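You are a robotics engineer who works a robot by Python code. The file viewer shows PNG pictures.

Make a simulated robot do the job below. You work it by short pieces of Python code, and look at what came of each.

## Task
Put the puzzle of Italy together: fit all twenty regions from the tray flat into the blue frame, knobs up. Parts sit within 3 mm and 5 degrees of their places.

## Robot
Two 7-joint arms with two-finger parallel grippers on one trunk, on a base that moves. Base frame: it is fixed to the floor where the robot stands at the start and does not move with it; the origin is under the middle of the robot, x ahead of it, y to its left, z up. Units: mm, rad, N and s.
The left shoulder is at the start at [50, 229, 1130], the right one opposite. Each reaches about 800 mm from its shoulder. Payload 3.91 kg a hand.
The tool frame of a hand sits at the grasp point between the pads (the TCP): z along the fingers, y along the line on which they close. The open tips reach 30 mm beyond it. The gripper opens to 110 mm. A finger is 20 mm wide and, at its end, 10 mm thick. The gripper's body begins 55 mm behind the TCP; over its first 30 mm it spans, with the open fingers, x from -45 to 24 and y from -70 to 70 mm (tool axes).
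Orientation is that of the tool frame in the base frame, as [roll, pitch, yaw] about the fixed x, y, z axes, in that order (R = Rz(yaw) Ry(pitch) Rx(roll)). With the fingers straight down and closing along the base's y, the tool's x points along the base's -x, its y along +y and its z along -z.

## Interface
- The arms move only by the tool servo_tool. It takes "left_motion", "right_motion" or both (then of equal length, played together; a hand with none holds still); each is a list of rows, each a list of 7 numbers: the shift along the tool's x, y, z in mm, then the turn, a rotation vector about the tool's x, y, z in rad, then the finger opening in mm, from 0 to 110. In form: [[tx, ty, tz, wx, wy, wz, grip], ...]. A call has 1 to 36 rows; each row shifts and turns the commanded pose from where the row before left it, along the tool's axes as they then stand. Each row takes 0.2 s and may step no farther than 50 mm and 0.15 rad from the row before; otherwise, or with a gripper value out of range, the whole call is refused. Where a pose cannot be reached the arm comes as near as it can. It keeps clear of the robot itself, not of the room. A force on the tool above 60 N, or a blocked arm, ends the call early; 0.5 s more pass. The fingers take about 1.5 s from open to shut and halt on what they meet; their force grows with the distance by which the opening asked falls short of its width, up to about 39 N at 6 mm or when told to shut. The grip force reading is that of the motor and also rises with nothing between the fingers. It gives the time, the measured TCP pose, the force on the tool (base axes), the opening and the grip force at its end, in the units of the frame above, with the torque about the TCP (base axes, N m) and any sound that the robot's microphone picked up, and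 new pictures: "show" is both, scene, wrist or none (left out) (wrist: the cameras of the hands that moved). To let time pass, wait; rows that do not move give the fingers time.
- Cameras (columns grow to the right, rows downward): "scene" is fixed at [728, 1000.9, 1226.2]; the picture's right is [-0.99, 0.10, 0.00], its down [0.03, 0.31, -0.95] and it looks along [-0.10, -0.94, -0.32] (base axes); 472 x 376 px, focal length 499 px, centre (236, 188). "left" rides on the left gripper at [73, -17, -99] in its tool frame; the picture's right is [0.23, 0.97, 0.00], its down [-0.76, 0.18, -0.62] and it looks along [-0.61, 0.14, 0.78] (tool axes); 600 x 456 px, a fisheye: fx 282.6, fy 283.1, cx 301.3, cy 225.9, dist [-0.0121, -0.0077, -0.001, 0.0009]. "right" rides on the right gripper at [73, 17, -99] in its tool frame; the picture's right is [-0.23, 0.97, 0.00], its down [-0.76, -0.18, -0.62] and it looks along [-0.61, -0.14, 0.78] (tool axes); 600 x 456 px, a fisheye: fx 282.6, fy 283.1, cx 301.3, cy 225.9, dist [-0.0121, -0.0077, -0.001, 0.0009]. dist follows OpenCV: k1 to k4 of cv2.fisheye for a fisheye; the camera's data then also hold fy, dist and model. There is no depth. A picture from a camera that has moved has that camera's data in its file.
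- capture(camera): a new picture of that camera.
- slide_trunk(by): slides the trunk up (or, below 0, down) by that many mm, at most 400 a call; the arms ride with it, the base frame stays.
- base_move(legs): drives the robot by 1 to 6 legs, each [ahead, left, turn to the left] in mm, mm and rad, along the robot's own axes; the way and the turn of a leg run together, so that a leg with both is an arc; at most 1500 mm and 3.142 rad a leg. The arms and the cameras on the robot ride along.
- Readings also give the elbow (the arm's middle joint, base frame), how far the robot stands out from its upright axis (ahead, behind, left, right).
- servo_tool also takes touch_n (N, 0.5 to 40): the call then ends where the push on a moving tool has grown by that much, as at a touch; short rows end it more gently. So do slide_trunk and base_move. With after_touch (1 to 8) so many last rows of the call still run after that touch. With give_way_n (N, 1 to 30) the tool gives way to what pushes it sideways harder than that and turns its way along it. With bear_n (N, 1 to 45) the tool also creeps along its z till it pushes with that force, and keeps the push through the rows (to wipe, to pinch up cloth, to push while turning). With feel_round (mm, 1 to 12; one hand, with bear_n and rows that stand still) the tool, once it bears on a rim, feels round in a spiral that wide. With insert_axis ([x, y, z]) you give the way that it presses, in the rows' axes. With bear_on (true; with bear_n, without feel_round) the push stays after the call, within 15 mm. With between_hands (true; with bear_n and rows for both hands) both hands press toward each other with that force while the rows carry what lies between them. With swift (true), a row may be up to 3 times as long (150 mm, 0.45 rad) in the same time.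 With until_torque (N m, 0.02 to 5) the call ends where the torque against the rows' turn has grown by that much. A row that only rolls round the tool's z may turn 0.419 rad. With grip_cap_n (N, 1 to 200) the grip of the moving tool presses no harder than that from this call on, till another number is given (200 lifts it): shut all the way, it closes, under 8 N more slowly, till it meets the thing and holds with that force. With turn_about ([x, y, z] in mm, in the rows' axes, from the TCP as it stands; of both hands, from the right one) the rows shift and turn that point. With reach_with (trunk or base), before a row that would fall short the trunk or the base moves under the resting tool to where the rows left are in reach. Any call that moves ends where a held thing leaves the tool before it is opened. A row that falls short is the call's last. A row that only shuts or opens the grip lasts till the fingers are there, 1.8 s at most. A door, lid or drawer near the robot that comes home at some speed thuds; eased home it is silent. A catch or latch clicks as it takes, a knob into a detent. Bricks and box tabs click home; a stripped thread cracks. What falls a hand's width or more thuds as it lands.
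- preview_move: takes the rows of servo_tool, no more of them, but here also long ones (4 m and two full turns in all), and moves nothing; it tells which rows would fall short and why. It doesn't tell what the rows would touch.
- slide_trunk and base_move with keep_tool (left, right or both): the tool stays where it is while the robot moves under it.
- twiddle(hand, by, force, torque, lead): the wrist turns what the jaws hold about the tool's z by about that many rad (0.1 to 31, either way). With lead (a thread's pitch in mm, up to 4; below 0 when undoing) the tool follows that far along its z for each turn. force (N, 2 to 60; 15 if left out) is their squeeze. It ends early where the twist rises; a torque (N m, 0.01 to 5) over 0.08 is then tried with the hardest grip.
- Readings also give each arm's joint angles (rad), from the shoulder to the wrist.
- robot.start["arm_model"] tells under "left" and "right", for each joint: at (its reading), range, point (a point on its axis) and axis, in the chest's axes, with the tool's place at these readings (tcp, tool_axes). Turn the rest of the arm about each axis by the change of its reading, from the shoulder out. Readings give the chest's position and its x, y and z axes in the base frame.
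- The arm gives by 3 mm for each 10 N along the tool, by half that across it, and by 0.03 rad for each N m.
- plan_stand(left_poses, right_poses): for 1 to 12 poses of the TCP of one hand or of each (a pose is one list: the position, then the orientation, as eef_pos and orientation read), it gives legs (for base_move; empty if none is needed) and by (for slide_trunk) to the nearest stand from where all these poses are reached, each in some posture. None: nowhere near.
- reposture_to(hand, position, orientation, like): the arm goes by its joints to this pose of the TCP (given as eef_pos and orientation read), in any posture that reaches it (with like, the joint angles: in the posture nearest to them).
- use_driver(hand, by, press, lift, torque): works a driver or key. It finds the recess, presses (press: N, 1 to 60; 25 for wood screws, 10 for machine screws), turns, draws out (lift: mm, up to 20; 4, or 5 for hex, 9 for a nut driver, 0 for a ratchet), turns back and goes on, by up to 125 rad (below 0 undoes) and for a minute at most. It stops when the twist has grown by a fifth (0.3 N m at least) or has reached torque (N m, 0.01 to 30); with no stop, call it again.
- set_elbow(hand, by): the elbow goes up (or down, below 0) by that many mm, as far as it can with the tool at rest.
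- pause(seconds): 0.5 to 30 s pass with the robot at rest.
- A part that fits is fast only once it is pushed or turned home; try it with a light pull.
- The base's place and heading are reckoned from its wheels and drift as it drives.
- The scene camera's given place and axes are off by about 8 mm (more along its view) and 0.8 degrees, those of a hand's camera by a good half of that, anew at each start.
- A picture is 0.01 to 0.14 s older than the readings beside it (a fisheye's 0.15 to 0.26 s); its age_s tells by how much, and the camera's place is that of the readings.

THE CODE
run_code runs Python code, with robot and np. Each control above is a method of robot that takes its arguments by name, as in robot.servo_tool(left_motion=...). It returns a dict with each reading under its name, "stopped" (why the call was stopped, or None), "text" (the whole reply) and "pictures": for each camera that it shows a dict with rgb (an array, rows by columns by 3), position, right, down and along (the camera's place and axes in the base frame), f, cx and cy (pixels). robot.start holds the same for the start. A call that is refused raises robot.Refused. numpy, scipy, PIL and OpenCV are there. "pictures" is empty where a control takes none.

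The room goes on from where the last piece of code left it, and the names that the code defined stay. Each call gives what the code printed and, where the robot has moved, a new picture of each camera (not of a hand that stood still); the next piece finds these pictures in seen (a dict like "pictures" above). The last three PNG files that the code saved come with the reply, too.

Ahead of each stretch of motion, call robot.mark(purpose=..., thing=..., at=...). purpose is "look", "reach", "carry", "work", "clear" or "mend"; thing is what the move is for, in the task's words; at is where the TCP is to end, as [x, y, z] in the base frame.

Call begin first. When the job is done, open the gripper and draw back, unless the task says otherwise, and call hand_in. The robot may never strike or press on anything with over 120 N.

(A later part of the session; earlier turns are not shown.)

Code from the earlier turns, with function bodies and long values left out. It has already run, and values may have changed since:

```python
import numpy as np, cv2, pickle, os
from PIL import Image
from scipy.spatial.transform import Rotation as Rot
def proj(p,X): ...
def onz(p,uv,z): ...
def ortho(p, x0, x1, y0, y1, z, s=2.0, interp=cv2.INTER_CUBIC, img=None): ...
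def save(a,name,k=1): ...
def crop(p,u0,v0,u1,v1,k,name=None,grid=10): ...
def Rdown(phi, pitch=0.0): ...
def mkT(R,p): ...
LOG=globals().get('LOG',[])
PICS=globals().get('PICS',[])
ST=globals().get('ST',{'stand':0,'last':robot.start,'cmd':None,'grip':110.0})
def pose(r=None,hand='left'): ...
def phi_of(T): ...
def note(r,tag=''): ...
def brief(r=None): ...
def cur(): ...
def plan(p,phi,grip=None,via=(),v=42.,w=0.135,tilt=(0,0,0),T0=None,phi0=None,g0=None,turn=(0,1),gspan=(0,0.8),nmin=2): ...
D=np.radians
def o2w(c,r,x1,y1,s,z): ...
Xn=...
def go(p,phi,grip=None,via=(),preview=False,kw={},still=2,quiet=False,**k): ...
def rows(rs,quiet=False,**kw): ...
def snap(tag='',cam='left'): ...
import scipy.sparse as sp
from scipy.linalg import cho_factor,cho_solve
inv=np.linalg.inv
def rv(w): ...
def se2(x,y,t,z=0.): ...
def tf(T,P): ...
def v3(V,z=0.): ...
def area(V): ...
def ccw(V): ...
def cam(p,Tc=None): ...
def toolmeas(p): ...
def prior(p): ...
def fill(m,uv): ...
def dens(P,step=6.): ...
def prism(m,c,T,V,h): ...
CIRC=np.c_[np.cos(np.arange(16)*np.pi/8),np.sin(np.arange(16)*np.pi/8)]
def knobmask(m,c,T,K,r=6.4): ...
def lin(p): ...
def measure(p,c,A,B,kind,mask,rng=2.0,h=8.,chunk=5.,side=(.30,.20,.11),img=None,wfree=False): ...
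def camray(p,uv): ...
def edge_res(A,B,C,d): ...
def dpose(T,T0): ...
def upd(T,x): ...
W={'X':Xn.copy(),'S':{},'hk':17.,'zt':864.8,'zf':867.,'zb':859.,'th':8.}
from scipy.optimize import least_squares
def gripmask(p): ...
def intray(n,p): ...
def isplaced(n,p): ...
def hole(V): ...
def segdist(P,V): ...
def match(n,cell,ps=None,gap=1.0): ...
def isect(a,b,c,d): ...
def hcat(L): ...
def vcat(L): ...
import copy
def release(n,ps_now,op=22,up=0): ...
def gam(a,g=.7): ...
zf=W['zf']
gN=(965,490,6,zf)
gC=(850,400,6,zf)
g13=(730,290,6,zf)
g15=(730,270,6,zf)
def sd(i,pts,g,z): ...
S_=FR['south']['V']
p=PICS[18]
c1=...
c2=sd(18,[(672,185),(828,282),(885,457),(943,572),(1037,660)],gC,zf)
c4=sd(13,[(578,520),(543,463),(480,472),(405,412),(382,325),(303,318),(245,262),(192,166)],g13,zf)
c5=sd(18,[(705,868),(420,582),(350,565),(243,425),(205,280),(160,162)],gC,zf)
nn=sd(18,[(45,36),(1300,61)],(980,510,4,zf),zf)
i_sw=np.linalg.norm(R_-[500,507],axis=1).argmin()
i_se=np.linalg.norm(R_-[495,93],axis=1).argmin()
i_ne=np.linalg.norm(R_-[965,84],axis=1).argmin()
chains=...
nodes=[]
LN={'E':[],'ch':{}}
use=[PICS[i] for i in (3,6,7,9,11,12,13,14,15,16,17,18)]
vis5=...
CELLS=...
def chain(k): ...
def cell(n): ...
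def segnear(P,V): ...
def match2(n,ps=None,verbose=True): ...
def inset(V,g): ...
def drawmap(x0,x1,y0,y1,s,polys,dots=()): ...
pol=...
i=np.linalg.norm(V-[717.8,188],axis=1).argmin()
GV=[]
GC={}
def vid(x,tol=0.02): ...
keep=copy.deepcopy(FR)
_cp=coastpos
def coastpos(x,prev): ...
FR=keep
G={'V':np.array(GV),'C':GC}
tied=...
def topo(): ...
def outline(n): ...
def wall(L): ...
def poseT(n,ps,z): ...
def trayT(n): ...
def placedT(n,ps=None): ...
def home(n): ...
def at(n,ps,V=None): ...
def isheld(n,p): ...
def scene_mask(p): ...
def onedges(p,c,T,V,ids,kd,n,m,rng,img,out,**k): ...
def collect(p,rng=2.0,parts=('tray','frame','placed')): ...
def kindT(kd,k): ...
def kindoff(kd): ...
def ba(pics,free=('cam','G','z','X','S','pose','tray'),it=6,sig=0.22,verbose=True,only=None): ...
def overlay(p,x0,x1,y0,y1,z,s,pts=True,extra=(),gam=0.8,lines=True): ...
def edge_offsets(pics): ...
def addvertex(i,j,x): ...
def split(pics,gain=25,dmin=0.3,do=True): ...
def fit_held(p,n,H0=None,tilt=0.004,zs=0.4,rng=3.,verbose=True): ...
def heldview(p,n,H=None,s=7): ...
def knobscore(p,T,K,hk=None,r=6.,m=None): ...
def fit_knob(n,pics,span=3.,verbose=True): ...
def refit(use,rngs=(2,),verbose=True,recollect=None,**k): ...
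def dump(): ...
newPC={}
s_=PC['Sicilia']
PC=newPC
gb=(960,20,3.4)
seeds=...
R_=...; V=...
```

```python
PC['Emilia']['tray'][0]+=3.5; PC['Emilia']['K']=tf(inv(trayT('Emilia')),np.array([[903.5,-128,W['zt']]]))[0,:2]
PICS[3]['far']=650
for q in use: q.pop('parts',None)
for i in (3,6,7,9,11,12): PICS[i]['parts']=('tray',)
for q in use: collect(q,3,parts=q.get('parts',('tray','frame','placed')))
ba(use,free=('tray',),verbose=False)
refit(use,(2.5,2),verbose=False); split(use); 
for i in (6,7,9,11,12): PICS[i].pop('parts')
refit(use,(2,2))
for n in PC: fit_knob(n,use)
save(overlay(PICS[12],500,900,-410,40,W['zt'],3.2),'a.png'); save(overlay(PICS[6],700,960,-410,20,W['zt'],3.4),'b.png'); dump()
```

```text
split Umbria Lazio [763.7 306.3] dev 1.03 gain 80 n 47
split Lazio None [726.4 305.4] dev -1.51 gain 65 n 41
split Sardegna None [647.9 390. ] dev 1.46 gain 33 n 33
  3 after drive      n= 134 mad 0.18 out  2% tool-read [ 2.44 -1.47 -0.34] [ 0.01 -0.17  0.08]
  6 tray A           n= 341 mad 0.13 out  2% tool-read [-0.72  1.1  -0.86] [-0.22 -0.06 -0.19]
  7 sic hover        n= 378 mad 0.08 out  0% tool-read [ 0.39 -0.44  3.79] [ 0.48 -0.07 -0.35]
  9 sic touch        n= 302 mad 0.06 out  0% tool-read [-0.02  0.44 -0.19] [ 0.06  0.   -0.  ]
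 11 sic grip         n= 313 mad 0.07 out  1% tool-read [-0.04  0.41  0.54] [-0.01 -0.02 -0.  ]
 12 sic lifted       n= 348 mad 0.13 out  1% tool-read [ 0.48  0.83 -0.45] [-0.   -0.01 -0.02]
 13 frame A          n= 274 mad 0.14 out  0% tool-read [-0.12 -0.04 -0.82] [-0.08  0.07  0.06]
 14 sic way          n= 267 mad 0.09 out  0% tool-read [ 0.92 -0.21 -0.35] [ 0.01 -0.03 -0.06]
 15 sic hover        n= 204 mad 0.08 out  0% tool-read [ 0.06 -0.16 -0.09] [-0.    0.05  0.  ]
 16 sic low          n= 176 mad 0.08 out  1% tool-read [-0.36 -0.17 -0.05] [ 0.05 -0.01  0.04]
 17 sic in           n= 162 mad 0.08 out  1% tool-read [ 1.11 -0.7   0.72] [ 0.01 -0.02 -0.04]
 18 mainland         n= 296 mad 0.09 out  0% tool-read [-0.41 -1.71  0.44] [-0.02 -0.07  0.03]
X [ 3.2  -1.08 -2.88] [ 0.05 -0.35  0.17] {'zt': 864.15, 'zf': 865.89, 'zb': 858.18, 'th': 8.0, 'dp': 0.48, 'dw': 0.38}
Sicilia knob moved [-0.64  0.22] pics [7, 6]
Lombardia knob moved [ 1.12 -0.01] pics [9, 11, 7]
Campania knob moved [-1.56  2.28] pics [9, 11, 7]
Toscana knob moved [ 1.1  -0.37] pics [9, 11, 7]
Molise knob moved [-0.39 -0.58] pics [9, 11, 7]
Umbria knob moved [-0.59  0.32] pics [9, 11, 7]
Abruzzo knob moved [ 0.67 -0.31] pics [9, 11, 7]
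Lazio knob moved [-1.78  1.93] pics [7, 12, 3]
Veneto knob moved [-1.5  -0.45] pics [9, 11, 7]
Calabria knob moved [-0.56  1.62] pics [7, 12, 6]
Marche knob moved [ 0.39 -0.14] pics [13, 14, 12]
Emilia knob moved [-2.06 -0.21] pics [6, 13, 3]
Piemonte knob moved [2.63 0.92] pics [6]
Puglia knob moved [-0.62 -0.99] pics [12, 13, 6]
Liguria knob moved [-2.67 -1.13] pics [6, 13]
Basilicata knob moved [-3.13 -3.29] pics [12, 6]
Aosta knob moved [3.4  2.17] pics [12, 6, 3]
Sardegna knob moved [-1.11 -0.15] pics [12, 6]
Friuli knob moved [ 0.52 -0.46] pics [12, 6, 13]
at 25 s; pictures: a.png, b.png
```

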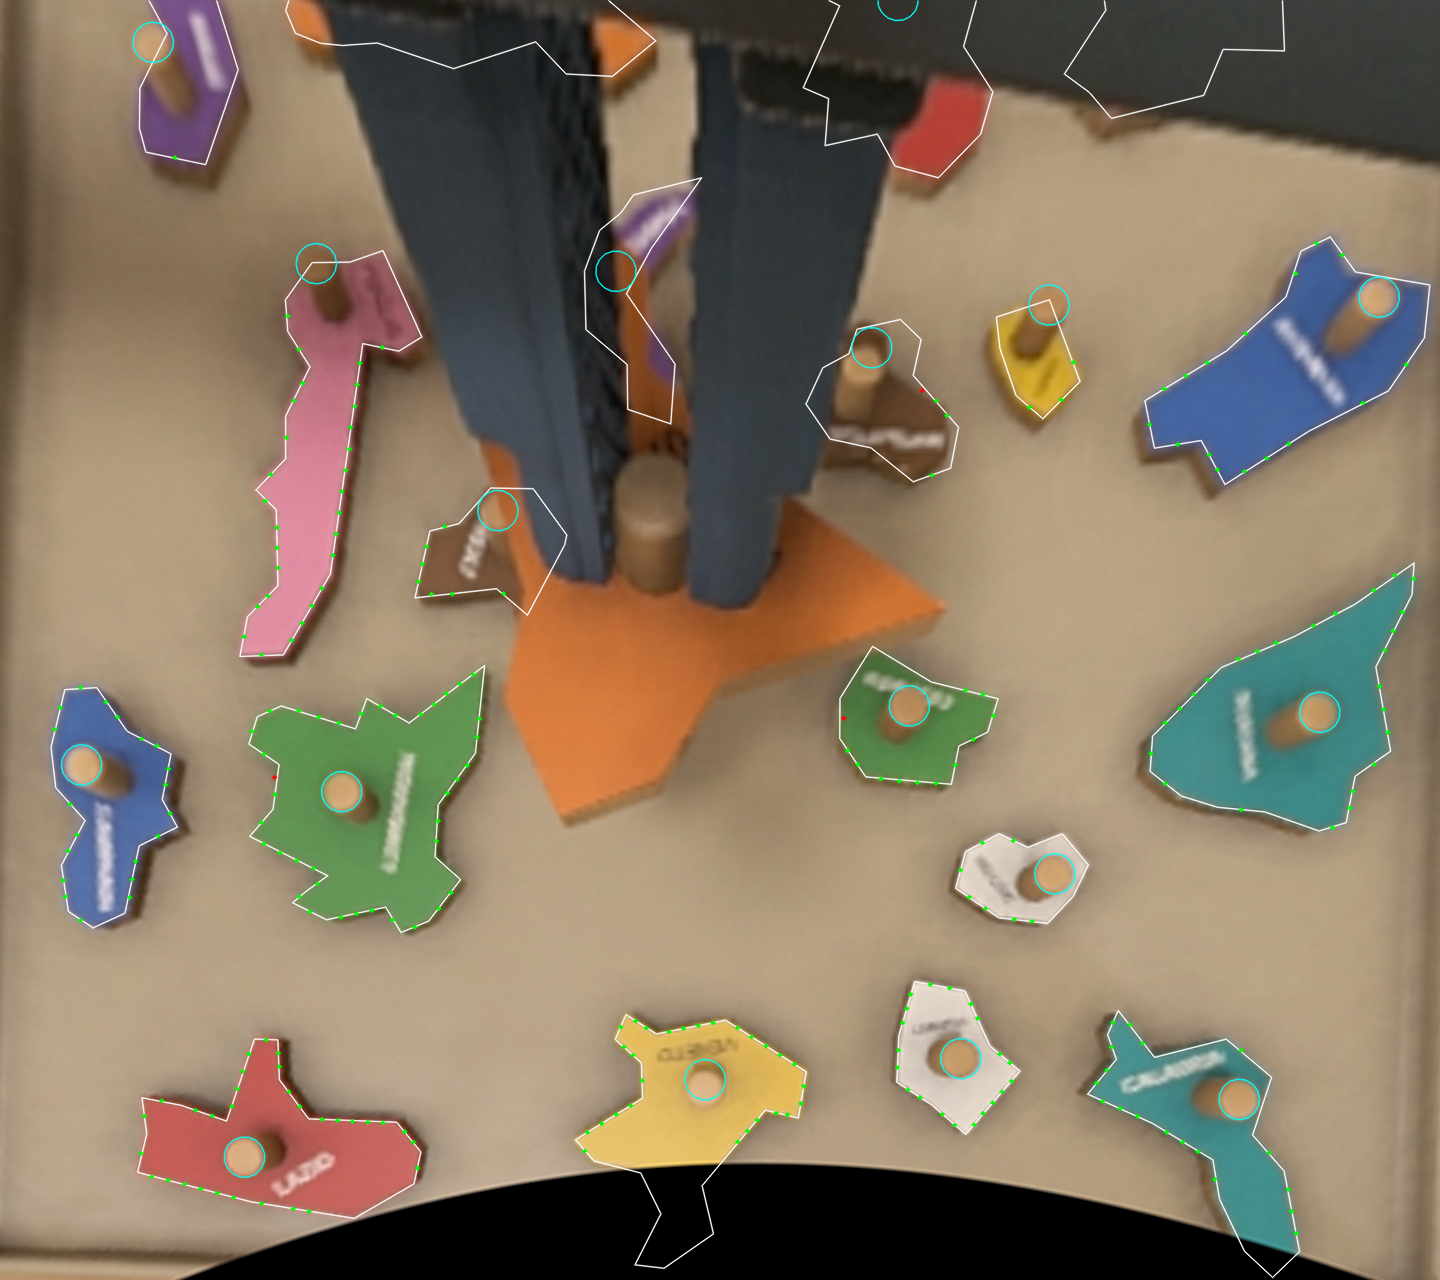

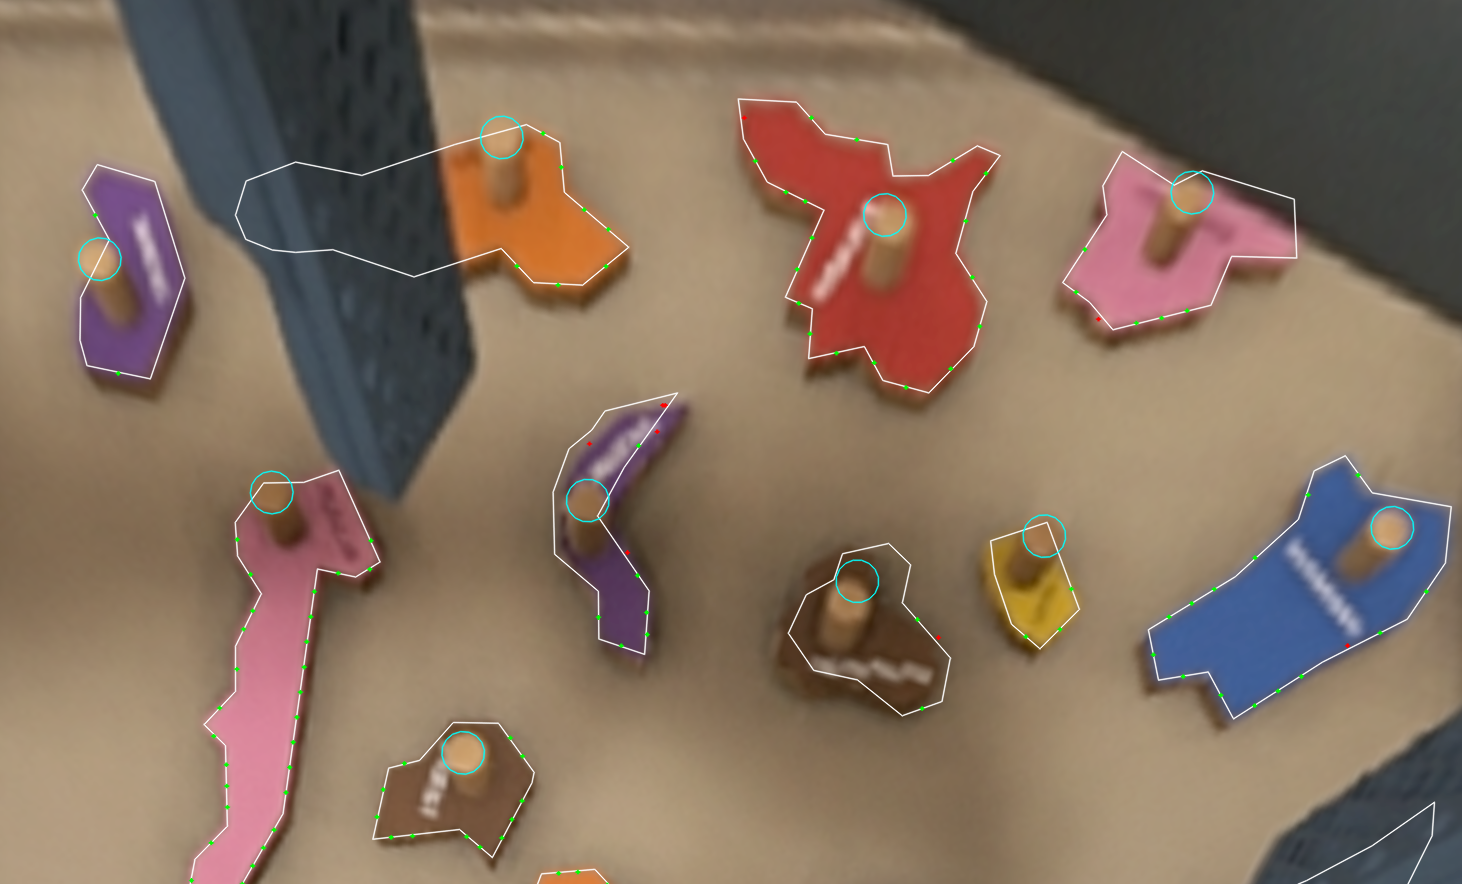

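```python
for n,(K,t,Km) in {'Liguria':((802,-152),72,(843,423)),'Basilicata':((774,-226),202,(666,183))}.items():
    PC[n]['tray']=np.r_[o2w(*seeds[n][0],*gb,0)[:2],D(t)]; PC[n]['K']=PC[n]['K0'].copy(); PC[n]['rough']=True
tied=open('tied.py').read().replace("if intray(n,p) and np.linalg.norm","if intray(n,p) and p['id']>=d.get('from',0) and not d.get('rough') and np.linalg.norm"); open('tied.py','w').write(tied); exec(tied)
refit(use,(2,),verbose=1)
n='Sicilia'; H=fit_held(PICS[11],n,inv(PICS[11]['Tc'])@trayT(n)); PC[n]['H']=H
print('knob in tool',tf(W['X']@H,v3(PC[n]['K'])))
pl=r'''
def TPp(p,phi,pitch=0.): return mkT(Rdown(phi,pitch),np.asarray(p,float))
def fingers(o,pitch=0.):
    e=10+(14*abs(np.sin(pitch)))
    return [np.array([(-e,s*o/2),(e,s*o/2),(e,s*(o/2+10.3)),(-e,s*(o/2+10.3))]) for s in (1,-1)]
def fclear(c,phi,others,o,pitch=0.):
    if not len(others): return 99.
    P=(np.array(others)-c)@Rdown(phi)[:2,:2]; return min((-segdist(P,ccw(F))).min() for F in fingers(o,pitch))-6
def knob_tray(n): return tf(trayT(n),v3(PC[n]['K']))[0,:2]
def grasp_pose(n,phi,pitch=0.,gap=2.6):
    """tool pose on the knob in the tray"""
    R=Rdown(phi,pitch); k=np.r_[knob_tray(n),W['zt']+gap+10*abs(np.sin(pitch))]
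    b=W.get('kb',np.zeros(2)); return mkT(R,k-R@np.array([b[0]+5*np.tan(pitch)*0,b[1],30.]))
def viewq(n,phi,pitch=0.):
    T=grasp_pose(n,phi,pitch); H=inv(T@W['X'])@trayT(n); p=dict(PICS[11]); m=gripmask(p); c=cam(p,inv(H)); knobmask(m,c,np.eye(4),PC[n]['K']); m=cv2.dilate(m,np.ones((7,7)))
    P=dens(outline(n),2.); e=np.roll(P,-1,0)-P; nn=np.c_[e[:,1],-e[:,0]]/np.linalg.norm(e,axis=1)[:,None]; u=np.round(proj(c,v3(P))).astype(int); ok=(u[:,0]>2)&(u[:,0]<597)&(u[:,1]>2)&(u[:,1]<450); u=np.clip(u,0,[599,455]); ok&=m[u[:,1],u[:,0]]==0
    d=P-PC[n]['K']; J=np.c_[nn,d[:,0]*nn[:,1]-d[:,1]*nn[:,0]]; C=inv(J[ok].T@J[ok]+1e-6*np.eye(3)); return ok.mean(),np.sqrt(np.einsum('ij,jk,ik->i',J,C,J).max())
def options(n,placed=None,pitch=0.,step=15,lo=-60,hi=260):
    placed=ST['placed'] if placed is None else placed; rot=(-PC[n]['tray'][2]+np.pi)%(2*np.pi)-np.pi
    ot=[knob_tray(k) for k in PC if k!=n and k not in placed]; op=[PC[k]['K'] for k in placed]
    print(n,'tray',knob_tray(n).round(),'place',PC[n]['K'].round(),'turn %.0f'%np.degrees(rot))
    for f in range(lo,hi,step):
        v=viewq(n,D(f),pitch); print('  pick %4d place %4d | room tray %5.1f frame %5.1f | seen %.2f err %.2f'%(f,f+np.degrees(rot),fclear(knob_tray(n),D(f),ot,26,pitch),fclear(PC[n]['K'],D(f)+rot,op,18,pitch),*v))
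'''
open('pl.py','w').write(pl); exec(pl)
options('Puglia')
sc=[q for q in PICS if q['cam']=='scene']; print([q['id'] for q in sc])
fs=sorted(f for f in os.listdir('pics') if f.endswith('scene.png')); print(fs)
save(hcat([crop({'rgb':np.array(Image.open('pics/'+f).convert('RGB'))},*b,4) for f,b in (('053_scene.png' if '053_scene.png' in fs else fs[-6],(160,20,280,170)),(fs[-1],(90,0,210,150)))]),'a.png')
save(ortho(cam(PICS[18]),900,1060,20,560,W['zb']-4,2.5),'b.png')
```

```text
18 mainland         n= 296 mad 0.08 out  0% tool-read [-0.42 -1.7   0.45] [-0.02 -0.08  0.03]
X [ 3.2  -1.07 -2.89] [ 0.06 -0.34  0.18] {'zt': 864.14, 'zf': 865.87, 'zb': 858.15, 'th': 7.98, 'dp': 0.48, 'dw': 0.38}
held n=59 mad 0.14 d [-0.19  0.29  0.25] [-0.06 -0.15  0.06] sd [0.05 0.07 0.18] [0.21 0.2  0.08]
knob in tool [[ 4.14 -1.74 32.58]]
Puglia tray [805. -65.] place [712. 204.] turn 66
  pick  -60 place    6 | room tray  51.6 frame 148.8 | seen 0.72 err 0.35
  pick  -45 place   21 | room tray  51.2 frame 145.2 | seen 0.62 err 0.38
  pick  -30 place   36 | room tray  50.0 frame 143.1 | seen 0.59 err 0.32
  pick  -15 place   51 | room tray  51.3 frame 142.5 | seen 0.59 err 0.33
  pick    0 place   66 | room tray  54.9 frame 143.7 | seen 0.69 err 0.31
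  pick   15 place   81 | room tray  56.4 frame 144.3 | seen 0.78 err 0.27
  pick   30 place   96 | room tray  56.6 frame 142.7 | seen 0.79 err 0.27
  pick   45 place  111 | room tray  59.1 frame 142.7 | seen 0.78 err 0.27
  pick   60 place  126 | room tray  59.2 frame 144.5 | seen 0.80 err 0.26
  pick   75 place  141 | room tray  54.2 frame 147.7 | seen 0.75 err 0.28
  pick   90 place  156 | room tray  51.0 frame 152.1 | seen 0.71 err 0.30
  pick  105 place  171 | room tray  50.0 frame 153.5 | seen 0.61 err 0.31
  pick  120 place  186 | room tray  51.6 frame 148.8 | seen 0.33 err 0.36
  pick  135 place  201 | room tray  51.2 frame 145.2 | seen 0.15 err 3.44
  pick  150 place  216 | room tray  50.0 frame 143.1 | seen 0.17 err 1.07
  pick  165 place  231 | room tray  51.3 frame 142.5 | seen 0.10 err 4.41
  pick  180 place  246 | room tray  54.9 frame 143.7 | seen 0.09 err 2.63
  pick  195 place  261 | room tray  56.4 frame 144.3 | seen 0.13 err 0.71
  pick  210 place  276 | room tray  56.6 frame 142.7 | seen 0.25 err 0.48
  pick  225 place  291 | room tray  59.1 frame 142.7 | seen 0.58 err 0.31
  pick  240 place  306 | room tray  59.2 frame 144.5 | seen 0.66 err 0.30
  pick  255 place  321 | room tray  54.2 frame 147.7 | seen 0.67 err 0.33
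[2, 4, 19]
['000_scene.png', '001_scene.png', '005_scene.png', '008_scene.png', '029_scene.png', '030_scene.png', '032_scene.png', '034_scene.png', '047_scene.png', '050_scene.png', '053_scene.png', '058_scene.png', '062_scene.png', '071_scene.png', '076_scene.png', '080_scene.png', '083_scene.png', '086_scene.png', '089_scene.png', '094_scene.png', '095_scene.png']
at 25 s; pictures: a.png, b.png
```

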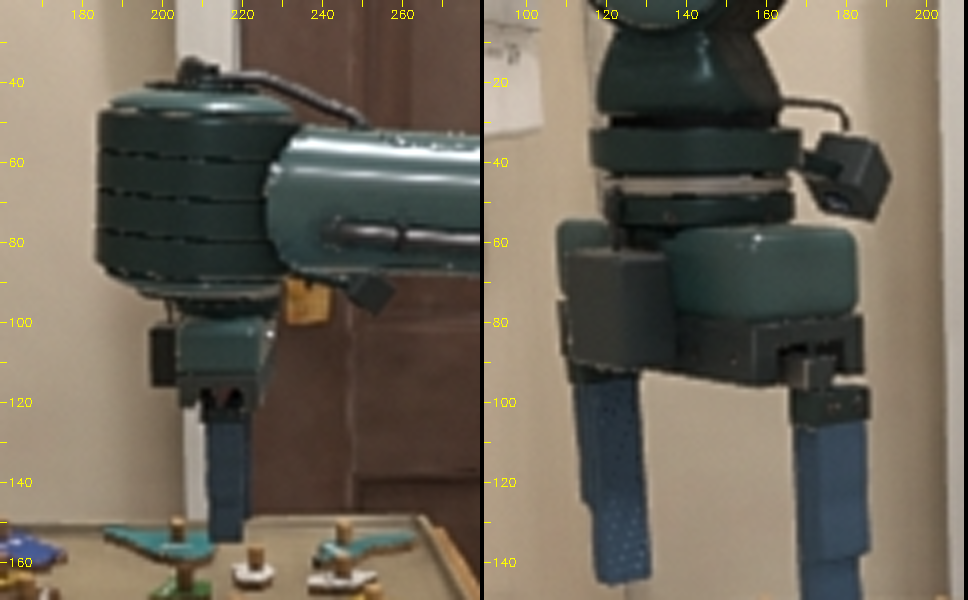

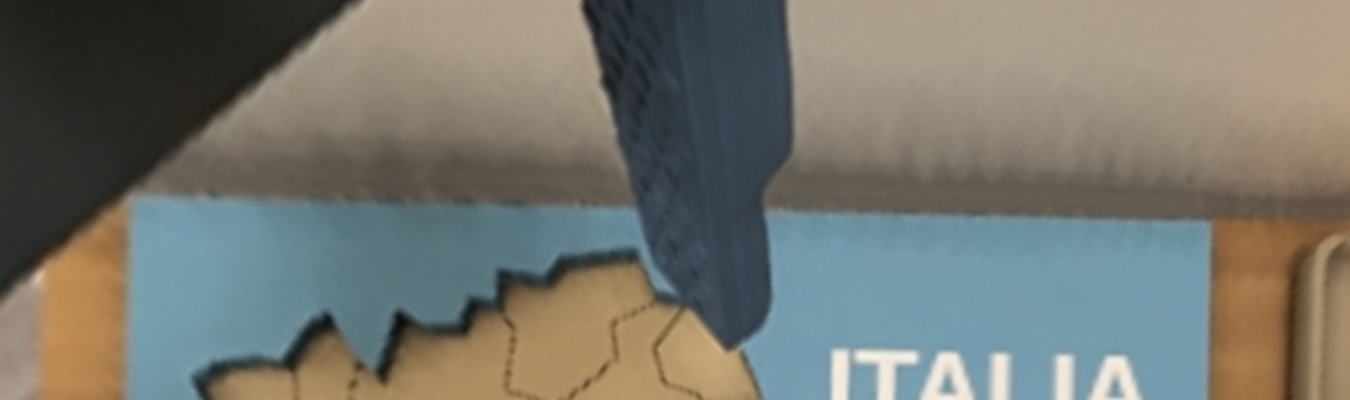

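```python
pk=r'''
def decomp(T):
    ph=phi_of(T); R=Rdown(ph).T@T[:3,:3]; e=Rot.from_matrix(R).as_rotvec(); return ph,e
def TP(p,phi,tilt=(0,0,0)): return mkT(Rdown(phi)@rv(tilt),np.asarray(p,float))   # tilt: about the tool's axes
def tilt_of(T): return decomp(T)[1]
def kb():
    return tf(W['X'],W['kcam'][None])[0]
def grasp_pose(n,phi,pitch=0.,gap=2.6):
    R=Rdown(phi,pitch); b=kb(); s=abs(np.sin(pitch)); mid=np.r_[knob_tray(n),W['zt']+gap+9*s+6]
    return mkT(R,mid-R@np.array([b[0],b[1],b[2]-2.6-6]))
def vis_tool(p): return p['Tc']@inv(W['X'])
def cmd_for(Tw,p):
    """the commanded pose that brings the tool to Tw (world), judged from picture p taken at rest"""
    Tv=vis_tool(p); Tc=cur(); dR=Tw[:3,:3]@Tv[:3,:3].T; return mkT(dR@Tc[:3,:3],Tc[:3,3]+Tw[:3,3]-Tv[:3,3])
def to_reading(Tw):
    return inv(se2(*W['S'].get(ST['stand'],(0,0,0))))@Tw
def unwrap(a,ref): return a+2*np.pi*np.round((ref-a)/(2*np.pi))
def goT(T,phiref,grip=None,**k): return go(T[:3,3],unwrap(phi_of(T),phiref),grip,tilt=tilt_of(T),**k)
def locate(tag,rng=3,verbose=True,parts=('tray','frame','placed'),shift=None,loose=1.5,rot=.0015):
    p=snap(tag); p['Tc']=prior(p)
    if shift is not None: p['Tc'][:3,3]+=shift
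    p['sig']=[loose]*3+[rot]*3; p['parts']=parts
    for rg in ((rng,2.5) if rng>3 else (rng,)): collect(p,rg,parts); ba([p],free=('cam',),verbose=False)
    collect(p,2,parts); ba([p],free=('cam',),verbose=verbose); p['sig']=[.9]*3+[.0012]*3; return p
def approach(n,phi,pitch=0.,hover=34.,rise=45.,op=27,preview=False,via=None,**k):
    Tg=to_reading(grasp_pose(n,phi,pitch)); Th=Tg.copy(); Th[2,3]+=hover; p0=cur()[:3,3]; zc=max(Th[2,3]+22,952.)
    if via is None:
        via=([[p0[0],p0[1],zc+25]]*2 if p0[2]<zc-10 else [])+[[Th[0,3],Th[1,3],zc+10]]
    a=dict(via=via,turn=(0.12 if p0[2]<zc-10 else 0,0.93),gspan=(0.3,0.8)); a.update(k)
    txt,nr=goT(Th,phi,op,preview=True,**a); print(txt,nr)
    if preview or not txt.startswith('every'): return None
    robot.mark(purpose='reach',thing=n,at=[float(v) for v in Tg[:3,3]])
    goT(Th,phi,op,**a); ST['job']=dict(n=n,phi=phi,pitch=pitch); return look_tray(n)
def look_tray(n,rng=3):
    p=locate(n[:3]+' over',rng); use.append(p); d=PC[n]; t0=d['tray'].copy(); k0=knob_tray(n)
    if d.pop('rough',None): d['from']=p['id']
    for rg in (3,2): collect(p,rg); ba([p],free=('cam','tray'),only=[n],verbose=False)
    fit_knob(n,[p],span=2); print('tray pose moved',(d['tray']-t0)[:2].round(2),np.degrees(d['tray']-t0)[2].round(2),'knob',(knob_tray(n)-k0).round(2),'pts',sum(o[1]==n for o in p['obs']))
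    J=ST['job']; e=dpose(grasp_pose(n,J['phi'],J['pitch']),vis_tool(p)); print('to go',e[:3].round(2),np.degrees(e[3:]).round(2)); return p
def view_tray(n,p,s=6,m=14):
    V=tf(trayT(n),v3(outline(n))); return overlay(p,V[:,0].min()-m,V[:,0].max()+m,V[:,1].min()-m,V[:,1].max()+m,W['zt'],s)
def grasp(p):
    J=ST['job']; n=J['n']; T=cmd_for(grasp_pose(n,J['phi'],J['pitch']),p); p0=cur()[:3,3]
    r=goT(T,J['phi'],None,via=[[T[0,3],T[1,3],p0[2]-6]],v=5.,still=0,turn=(0,.5),kw=dict(touch_n=4.))
    if r['stopped']: return None
    PC[n]['until']=p['id']; ST['held']=n
    r=rows([[0,0,0,0,0,0,0]]*3)
    PC[n]['H']=inv(prior(dict(p,T=pose(),stand=ST['stand']))) @ trayT(n)
    PC[n]['H']=inv(grasp_pose(n,J['phi'],J['pitch'])@W['X'])@trayT(n)
    q=locate(n[:3]+' grip',shift=p['pres'][:3]); use.append(q)
    H0=inv(q['Tc'])@trayT(n); PC[n]['H']=fit_held(q,n,H0,zs=.25,tilt=.003); PC[n]['gp']=q['id']
    print('knob in tool',(tf(W['X']@PC[n]['H'],v3(PC[n]['K']))[0]-kb()).round(2)); return q
'''
open('pk.py','w').write(pk); exec(pk)
W['kcam']=tf(PC['Sicilia']['H'],v3(PC['Sicilia']['K']))[0]; W['S'].setdefault(1,np.zeros(3))
print(kb(),grasp_pose('Puglia',D(45))[:3,3], ST['placed'])
p=approach('Puglia',D(45),gspan=(0.0,0.7))
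save(view_tray('Puglia',p),'a.png')
```

```text
[ 4.14 -1.74 32.58] [806.28 -60.68 896.72] ['Sicilia']
every row is in reach 14
t 28.0 p [807.5 -60.2 932.9] phi 44.84 zax [2. 3.] F [-0.3, -0.1, 0.3] M [-0.03, -0.03, -0.01] open 27.2 0.1 q [0.719, 1.236, -0.935, 1.379, -1.789, 1.347, -1.225] elb [666.2, 193.7, 1191.4] stop None
  err [1.22 0.48 2.18] [ 0.15 -0.1  -0.16] rows 14
 20 Pug over         n= 263 mad 0.22 out 11% tool-read [-1.83 -0.7  -0.09] [ 0.14  0.09 -0.05]
Puglia knob moved [0.   1.89] pics [20]
tray pose moved [1.58 1.95] 0.75 knob [3.3  2.71] pts 23
to go [  4.05   2.56 -35.81] [-0.3 -0.   0.2]
at 28 s; pictures: scene, left, a.png
```

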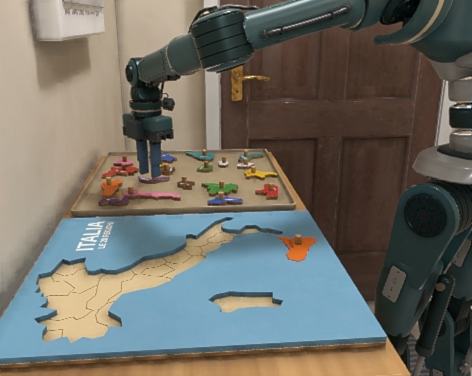

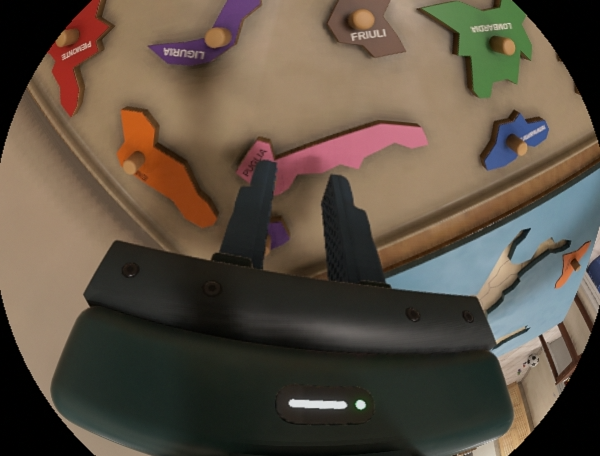

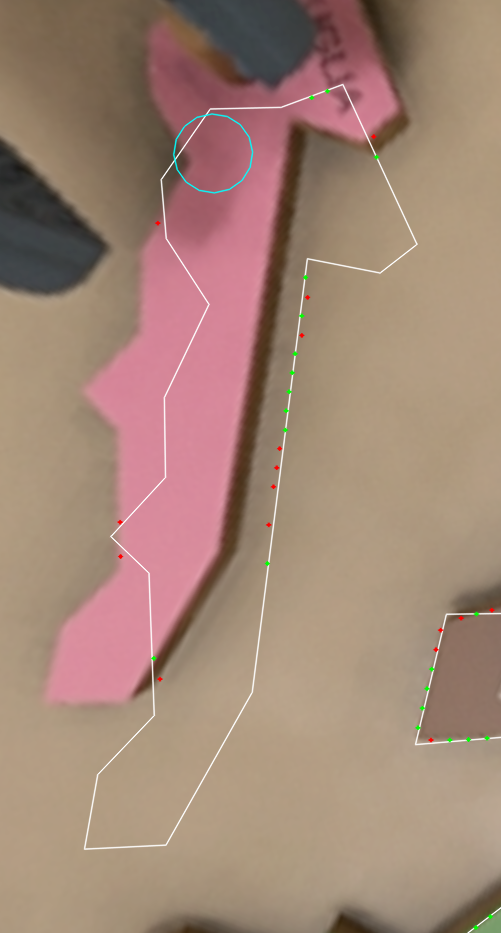

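```python
print(LOG[-1][1]['text']); print(LOG[-2][1]['text'])
Ts,Gs=plan([806.28,-60.68,930.72],D(45),27,via=[[806.28,-60.68,962.72]],T0=TP([780,305,1075],D(40)),phi0=D(40),g0=110,turn=(0,.93))
print(np.array([T[:3,3] for T in Ts]).round())
fs=sorted(f for f in os.listdir('pics') if f.endswith('scene.png'))
save(vcat([crop({'rgb':np.array(Image.open('pics/'+f).convert('RGB'))},70,135,300,220,6) for f in fs[-2:]]),'a.png')
PC['Puglia']['tray']=np.array([805-0.,-64,D(294)]); 
save(hcat([overlay(PICS[20],640,950,-260,50,W['zt'],2.6,pts=False),overlay(PICS[6],640,950,-260,50,W['zt'],2.6,pts=False)]),'b.png')
```

```text
time_s: 28.0
left_eef_pos: [807.5, -60.2, 932.9]
left_orientation: [3.141, 0.003, -2.359]
left_ft_force: [-0.3, -0.1, 0.3]
left_mean force: [0.3, -0.01, -0.27]
left_moment: [-0.03, -0.03, -0.01]
left_opening: 27.2
left_grip_force: 0.1
left_joint angles: [0.719, 1.236, -0.935, 1.379, -1.789, 1.347, -1.225]
left_elbow: [666.2, 193.7, 1191.4]
right_eef_pos: [211.0, -290.0, 1254.3]
right_orientation: [3.141, 0.0, 2.088]
right_ft_force: [-1.2, -0.5, 0.4]
right_mean force: [0.58, -0.31, -0.23]
right_moment: [-0.03, 0.03, 0.0]
right_opening: 110.0
right_grip_force: 0.1
right_joint angles: [1.67, 0.597, -1.07, 2.068, -1.206, 2.009, -1.567]
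right_elbow: [-29.0, -405.0, 1310.2]
left joints allow a turn about the tool's z of: [1.745, -4.189]
trunk travel left (down, up): [-494.0, 9.0]
robot x, y, heading: [151.0, 55.4, -1.054]
stands out: [488.0, 295.0, 577.0, 458.0]
chest position: [150.7, 59.3, 1275.1]
chest axes: [[0.4948, -0.869, 0.0], [0.869, 0.4948, 0.0], [0.0, 0.0, 1.0]]
time_s: 25.2
left_eef_pos: [780.8, 304.0, 1076.9]
left_orientation: [3.141, -0.001, -2.441]
left_ft_force: [-0.5, 0.2, -0.7]
left_mean force: [0.09, 0.29, -0.15]
left_moment: [0.0, -0.03, 0.01]
left_opening: 109.9
left_grip_force: 0.1
left_joint angles: [0.836, 2.286, -1.489, 1.648, -1.093, 1.075, -2.129]
left_elbow: [521.5, 371.4, 1402.7]
right_eef_pos: [211.0, -290.0, 1254.3]
right_orientation: [3.141, 0.0, 2.088]
right_ft_force: [-0.3, 0.0, -1.6]
right_mean force: [0.01, -0.11, -0.09]
right_moment: [0.0, 0.01, 0.03]
right_opening: 110.0
right_grip_force: 0.0
right_joint angles: [1.67, 0.597, -1.07, 2.068, -1.206, 2.009, -1.567]
right_elbow: [-29.0, -405.0, 1310.2]
left joints allow a turn about the tool's z of: [0.873, -6.283]
trunk travel left (down, up): [-494.0, 9.0]
robot x, y, heading: [151.0, 55.4, -1.054]
stands out: [386.0, 295.0, 719.0, 458.0]
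chest position: [150.7, 59.3, 1275.1]
chest axes: [[0.4947, -0.869, 0.0001], [0.869, 0.4947, 0.0], [-0.0001, 0.0, 1.0]]
[[ 781.  290. 1070.]
 [ 783.  260. 1061.]
 [ 786.  224. 1050.]
 [ 788.  188. 1038.]
 [ 791.  152. 1026.]
 [ 794.  116. 1014.]
 [ 796.   81. 1002.]
 [ 799.   45.  988.]
 [ 801.   10.  974.]
 [ 804.  -25.  959.]
 [ 806.  -51.  943.]
 [ 806.  -61.  931.]]
at 28 s; pictures: a.png, b.png
```

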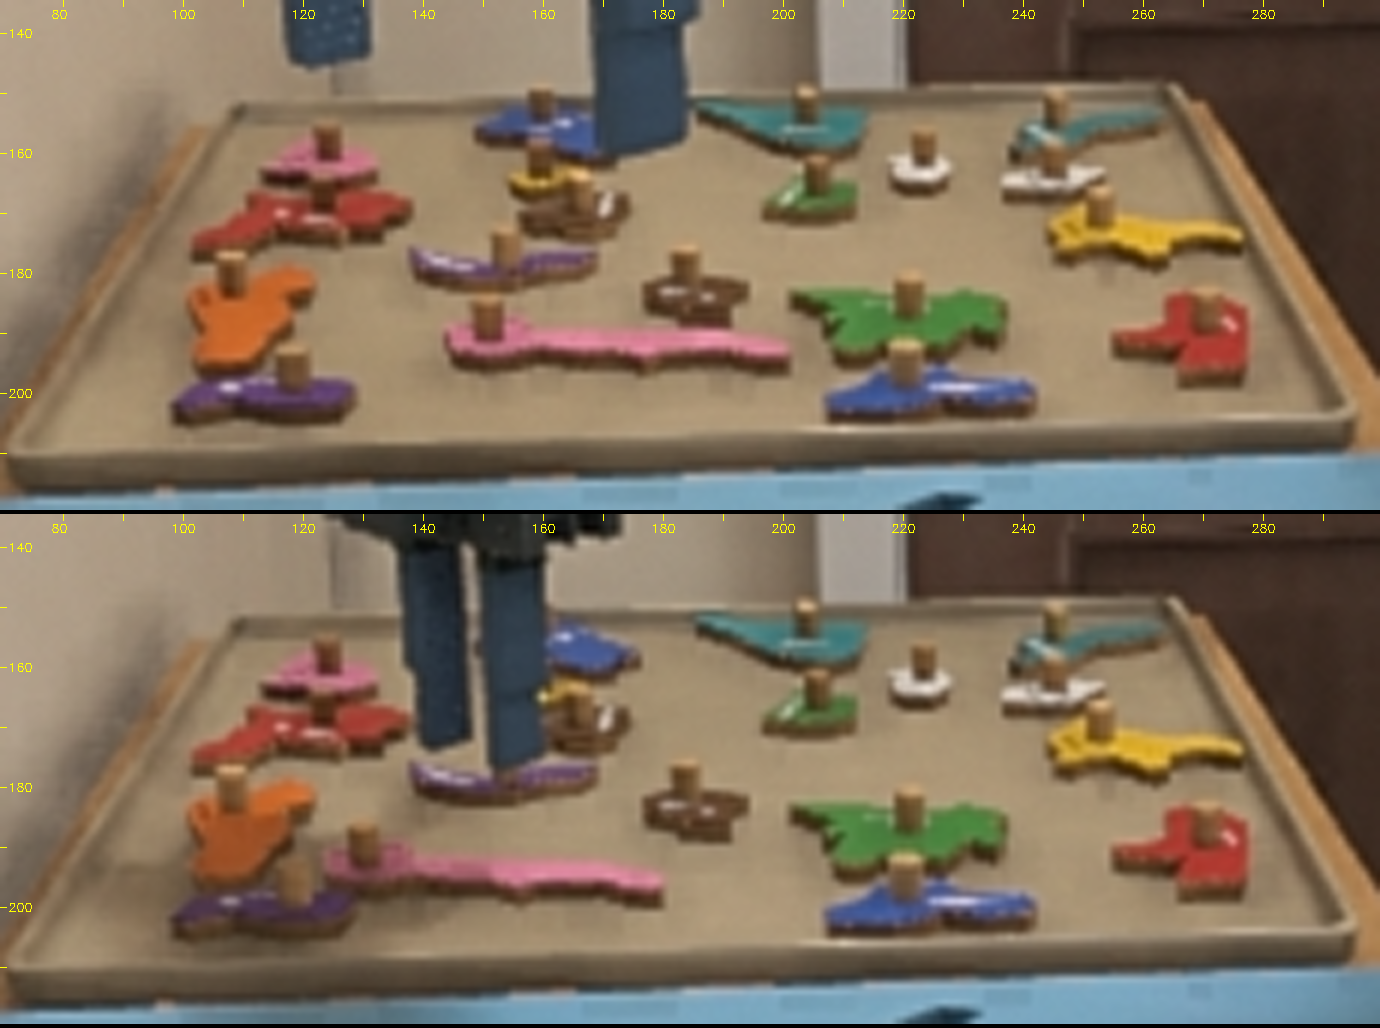

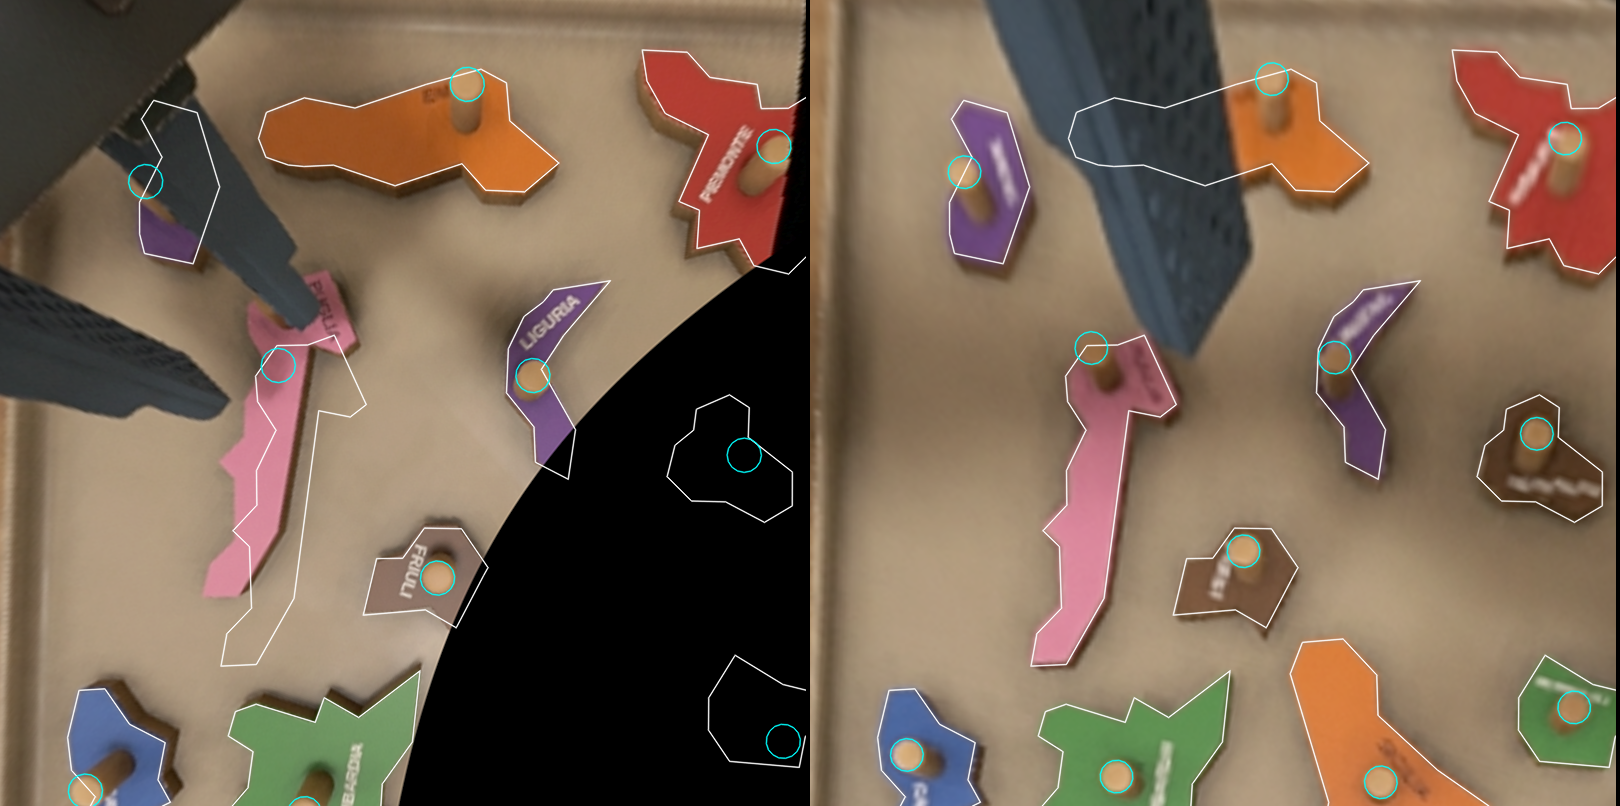

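```python
r=note(robot.pause(seconds=1.0),'pause'); brief(r); print([l for l in r['text'].split('\n') if 'sound' in l or 'heard' in l])
use.remove(PICS[20])
PC['Puglia']['rough']=True
p=locate('Pug over2'); s_=snap('scene','scene')
save(overlay(p,640,960,-260,50,W['zt'],3.2,pts=False),'a.png'); crop(s_,70,135,300,220,6,'b.png')
```

```text
t 29.1 p [807.5 -59.9 933. ] phi 44.84 zax [2. 3.] F [-0.2, 0.1, 0.2] M [0.01, 0.01, 0.0] open 27.2 0.1 q [0.719, 1.237, -0.935, 1.381, -1.789, 1.346, -1.225] elb [666.2, 193.7, 1191.4] stop None
[]
Traceback (most recent call last):
  File "code44", line 3, in <module>
    use.remove(PICS[20])
    ~~~~~~~~~~^^^^^^^^^^
ValueError: The truth value of an array with more than one element is ambiguous. Use a.any() or a.all()
at 29 s; pictures: scene
```

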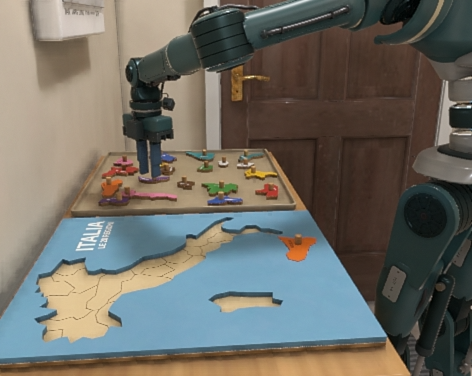

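```python
use=[q for q in use if q['id']!=20]
PC['Puglia']['rough']=True
p=locate('Pug over2'); s_=snap('scene','scene')
save(overlay(p,640,960,-260,50,W['zt'],3.2,pts=False),'a.png'); crop(s_,70,135,300,220,6,'b.png')
```

```text
21 Pug over2        n= 247 mad 0.20 out  8% tool-read [-2.24 -0.61 -0.49] [ 0.1   0.03 -0.08]
at 29 s; pictures: a.png, b.png
```

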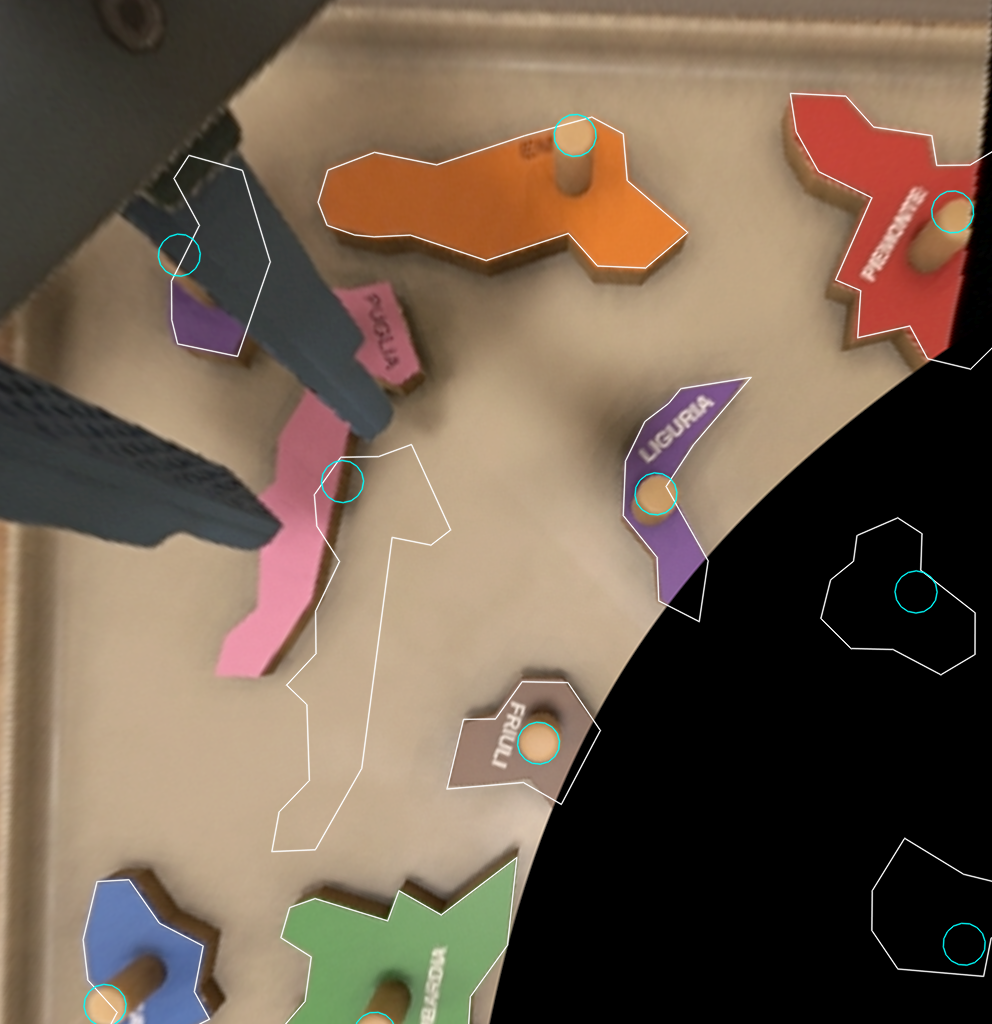

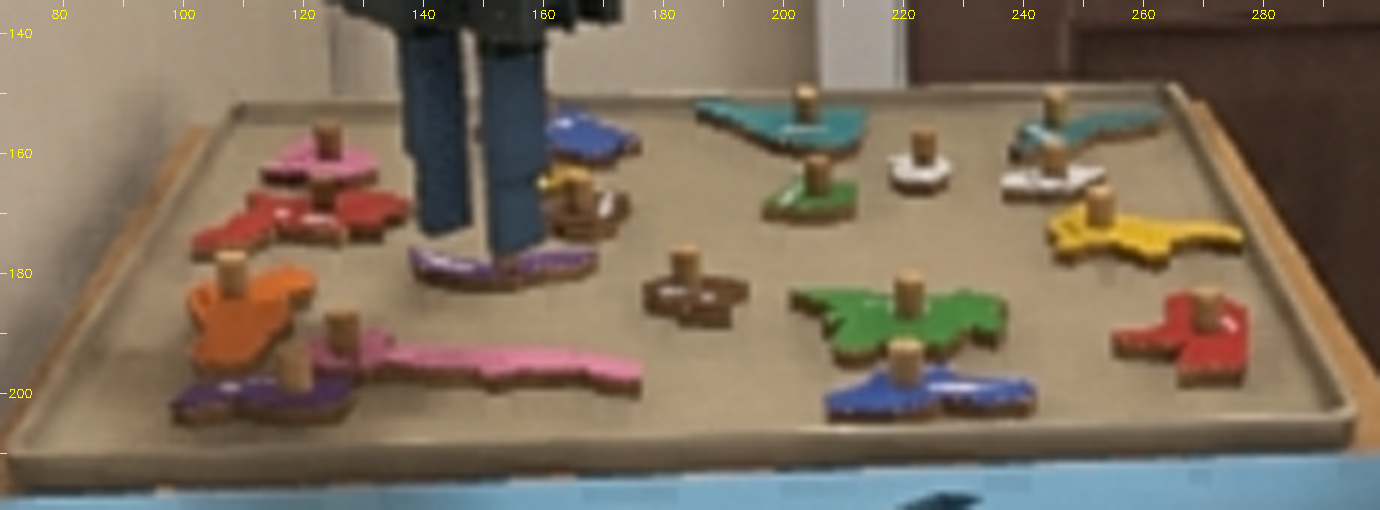

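```python
n='Puglia'; d=PC[n]; g=(960,50,3.2)
A0=np.array([o2w(411,445,*g,0)[:2],o2w(272,851,*g,0)[:2]]); A1=np.array([o2w(389,282,*g,0)[:2],o2w(216,675,*g,0)[:2]])
an=lambda A:np.arctan2(*(A[1]-A[0])[::-1]); dth=an(A1)-an(A0)
d['tray']=np.r_[A1[0]+rv([0,0,dth])[:2,:2]@(d['tray'][:2]-A0[0]),d['tray'][2]+dth]; d['K']=d['K0']+[-0.62,-0.99]; d['from']=21; d.pop('rough')
PC['Liguria'].pop('rough'); PC['Liguria']['from']=20
use.append(p)
for rg in (3,2): collect(p,rg); ba([p],free=('cam','tray'),only=['Puglia','Liguria'],verbose=False)
refit(use,(2,2),verbose=2)
print(knob_tray(n),np.degrees(d['tray'][2])); options(n,lo=15,hi=76)
p=approach(n,D(45),via=[],turn=(0,1))
save(hcat([view_tray(n,p),overlay(PICS[21],740,950,-260,-30,W['zt'],4)]),'a.png')
```

```text
18 mainland         n= 298 mad 0.09 out  0% tool-read [-0.12 -1.51  0.46] [-0.04 -0.06  0.04]
 21 Pug over2        n= 338 mad 0.11 out  0% tool-read [-1.91 -0.54 -0.34] [ 0.04  0.04 -0.07]
X [ 3.3  -1.04 -2.8 ] [ 0.04 -0.33  0.17] {'zt': 864.15, 'zf': 865.79, 'zb': 858.07, 'th': 8.38, 'dp': 0.54, 'dw': 0.33}
[856.29 -55.13] 289.177104013652
Puglia tray [856. -55.] place [712. 204.] turn 71
  pick   15 place   85 | room tray  11.3 frame 143.7 | seen 0.81 err 0.26
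  pick   30 place  100 | room tray  15.8 frame 142.5 | seen 0.83 err 0.26
  pick   45 place  115 | room tray  21.4 frame 143.1 | seen 0.84 err 0.25
  pick   60 place  130 | room tray  25.2 frame 145.3 | seen 0.83 err 0.24
  pick   75 place  145 | room tray  26.9 frame 148.9 | seen 0.80 err 0.25
every row is in reach 5
t 30.3 p [858.  -48.7 929.9] phi 45.30 zax [-0.  3.] F [1.1, -0.2, -0.5] M [0.01, 0.0, 0.02] open 27.2 0.2 q [0.785, 1.164, -0.923, 1.121, -1.789, 1.368, -1.419] elb [667.9, 173.7, 1187.3] stop None
  err [-0.14  2.24 -0.93] [0.19 0.02 0.3 ] rows 5
 23 Pug over         n= 269 mad 0.13 out  4% tool-read [-2.84 -1.05  0.6 ] [-0.01 -0.05 -0.54]
Puglia knob moved [-0.26  0.06] pics [23]
tray pose moved [-0.04  0.08] 0.05 knob [-0.07  0.35] pts 76
to go [  2.84  -0.23 -33.61] [-0.15  0.01  0.24]
at 30 s; pictures: scene, left, a.png
```

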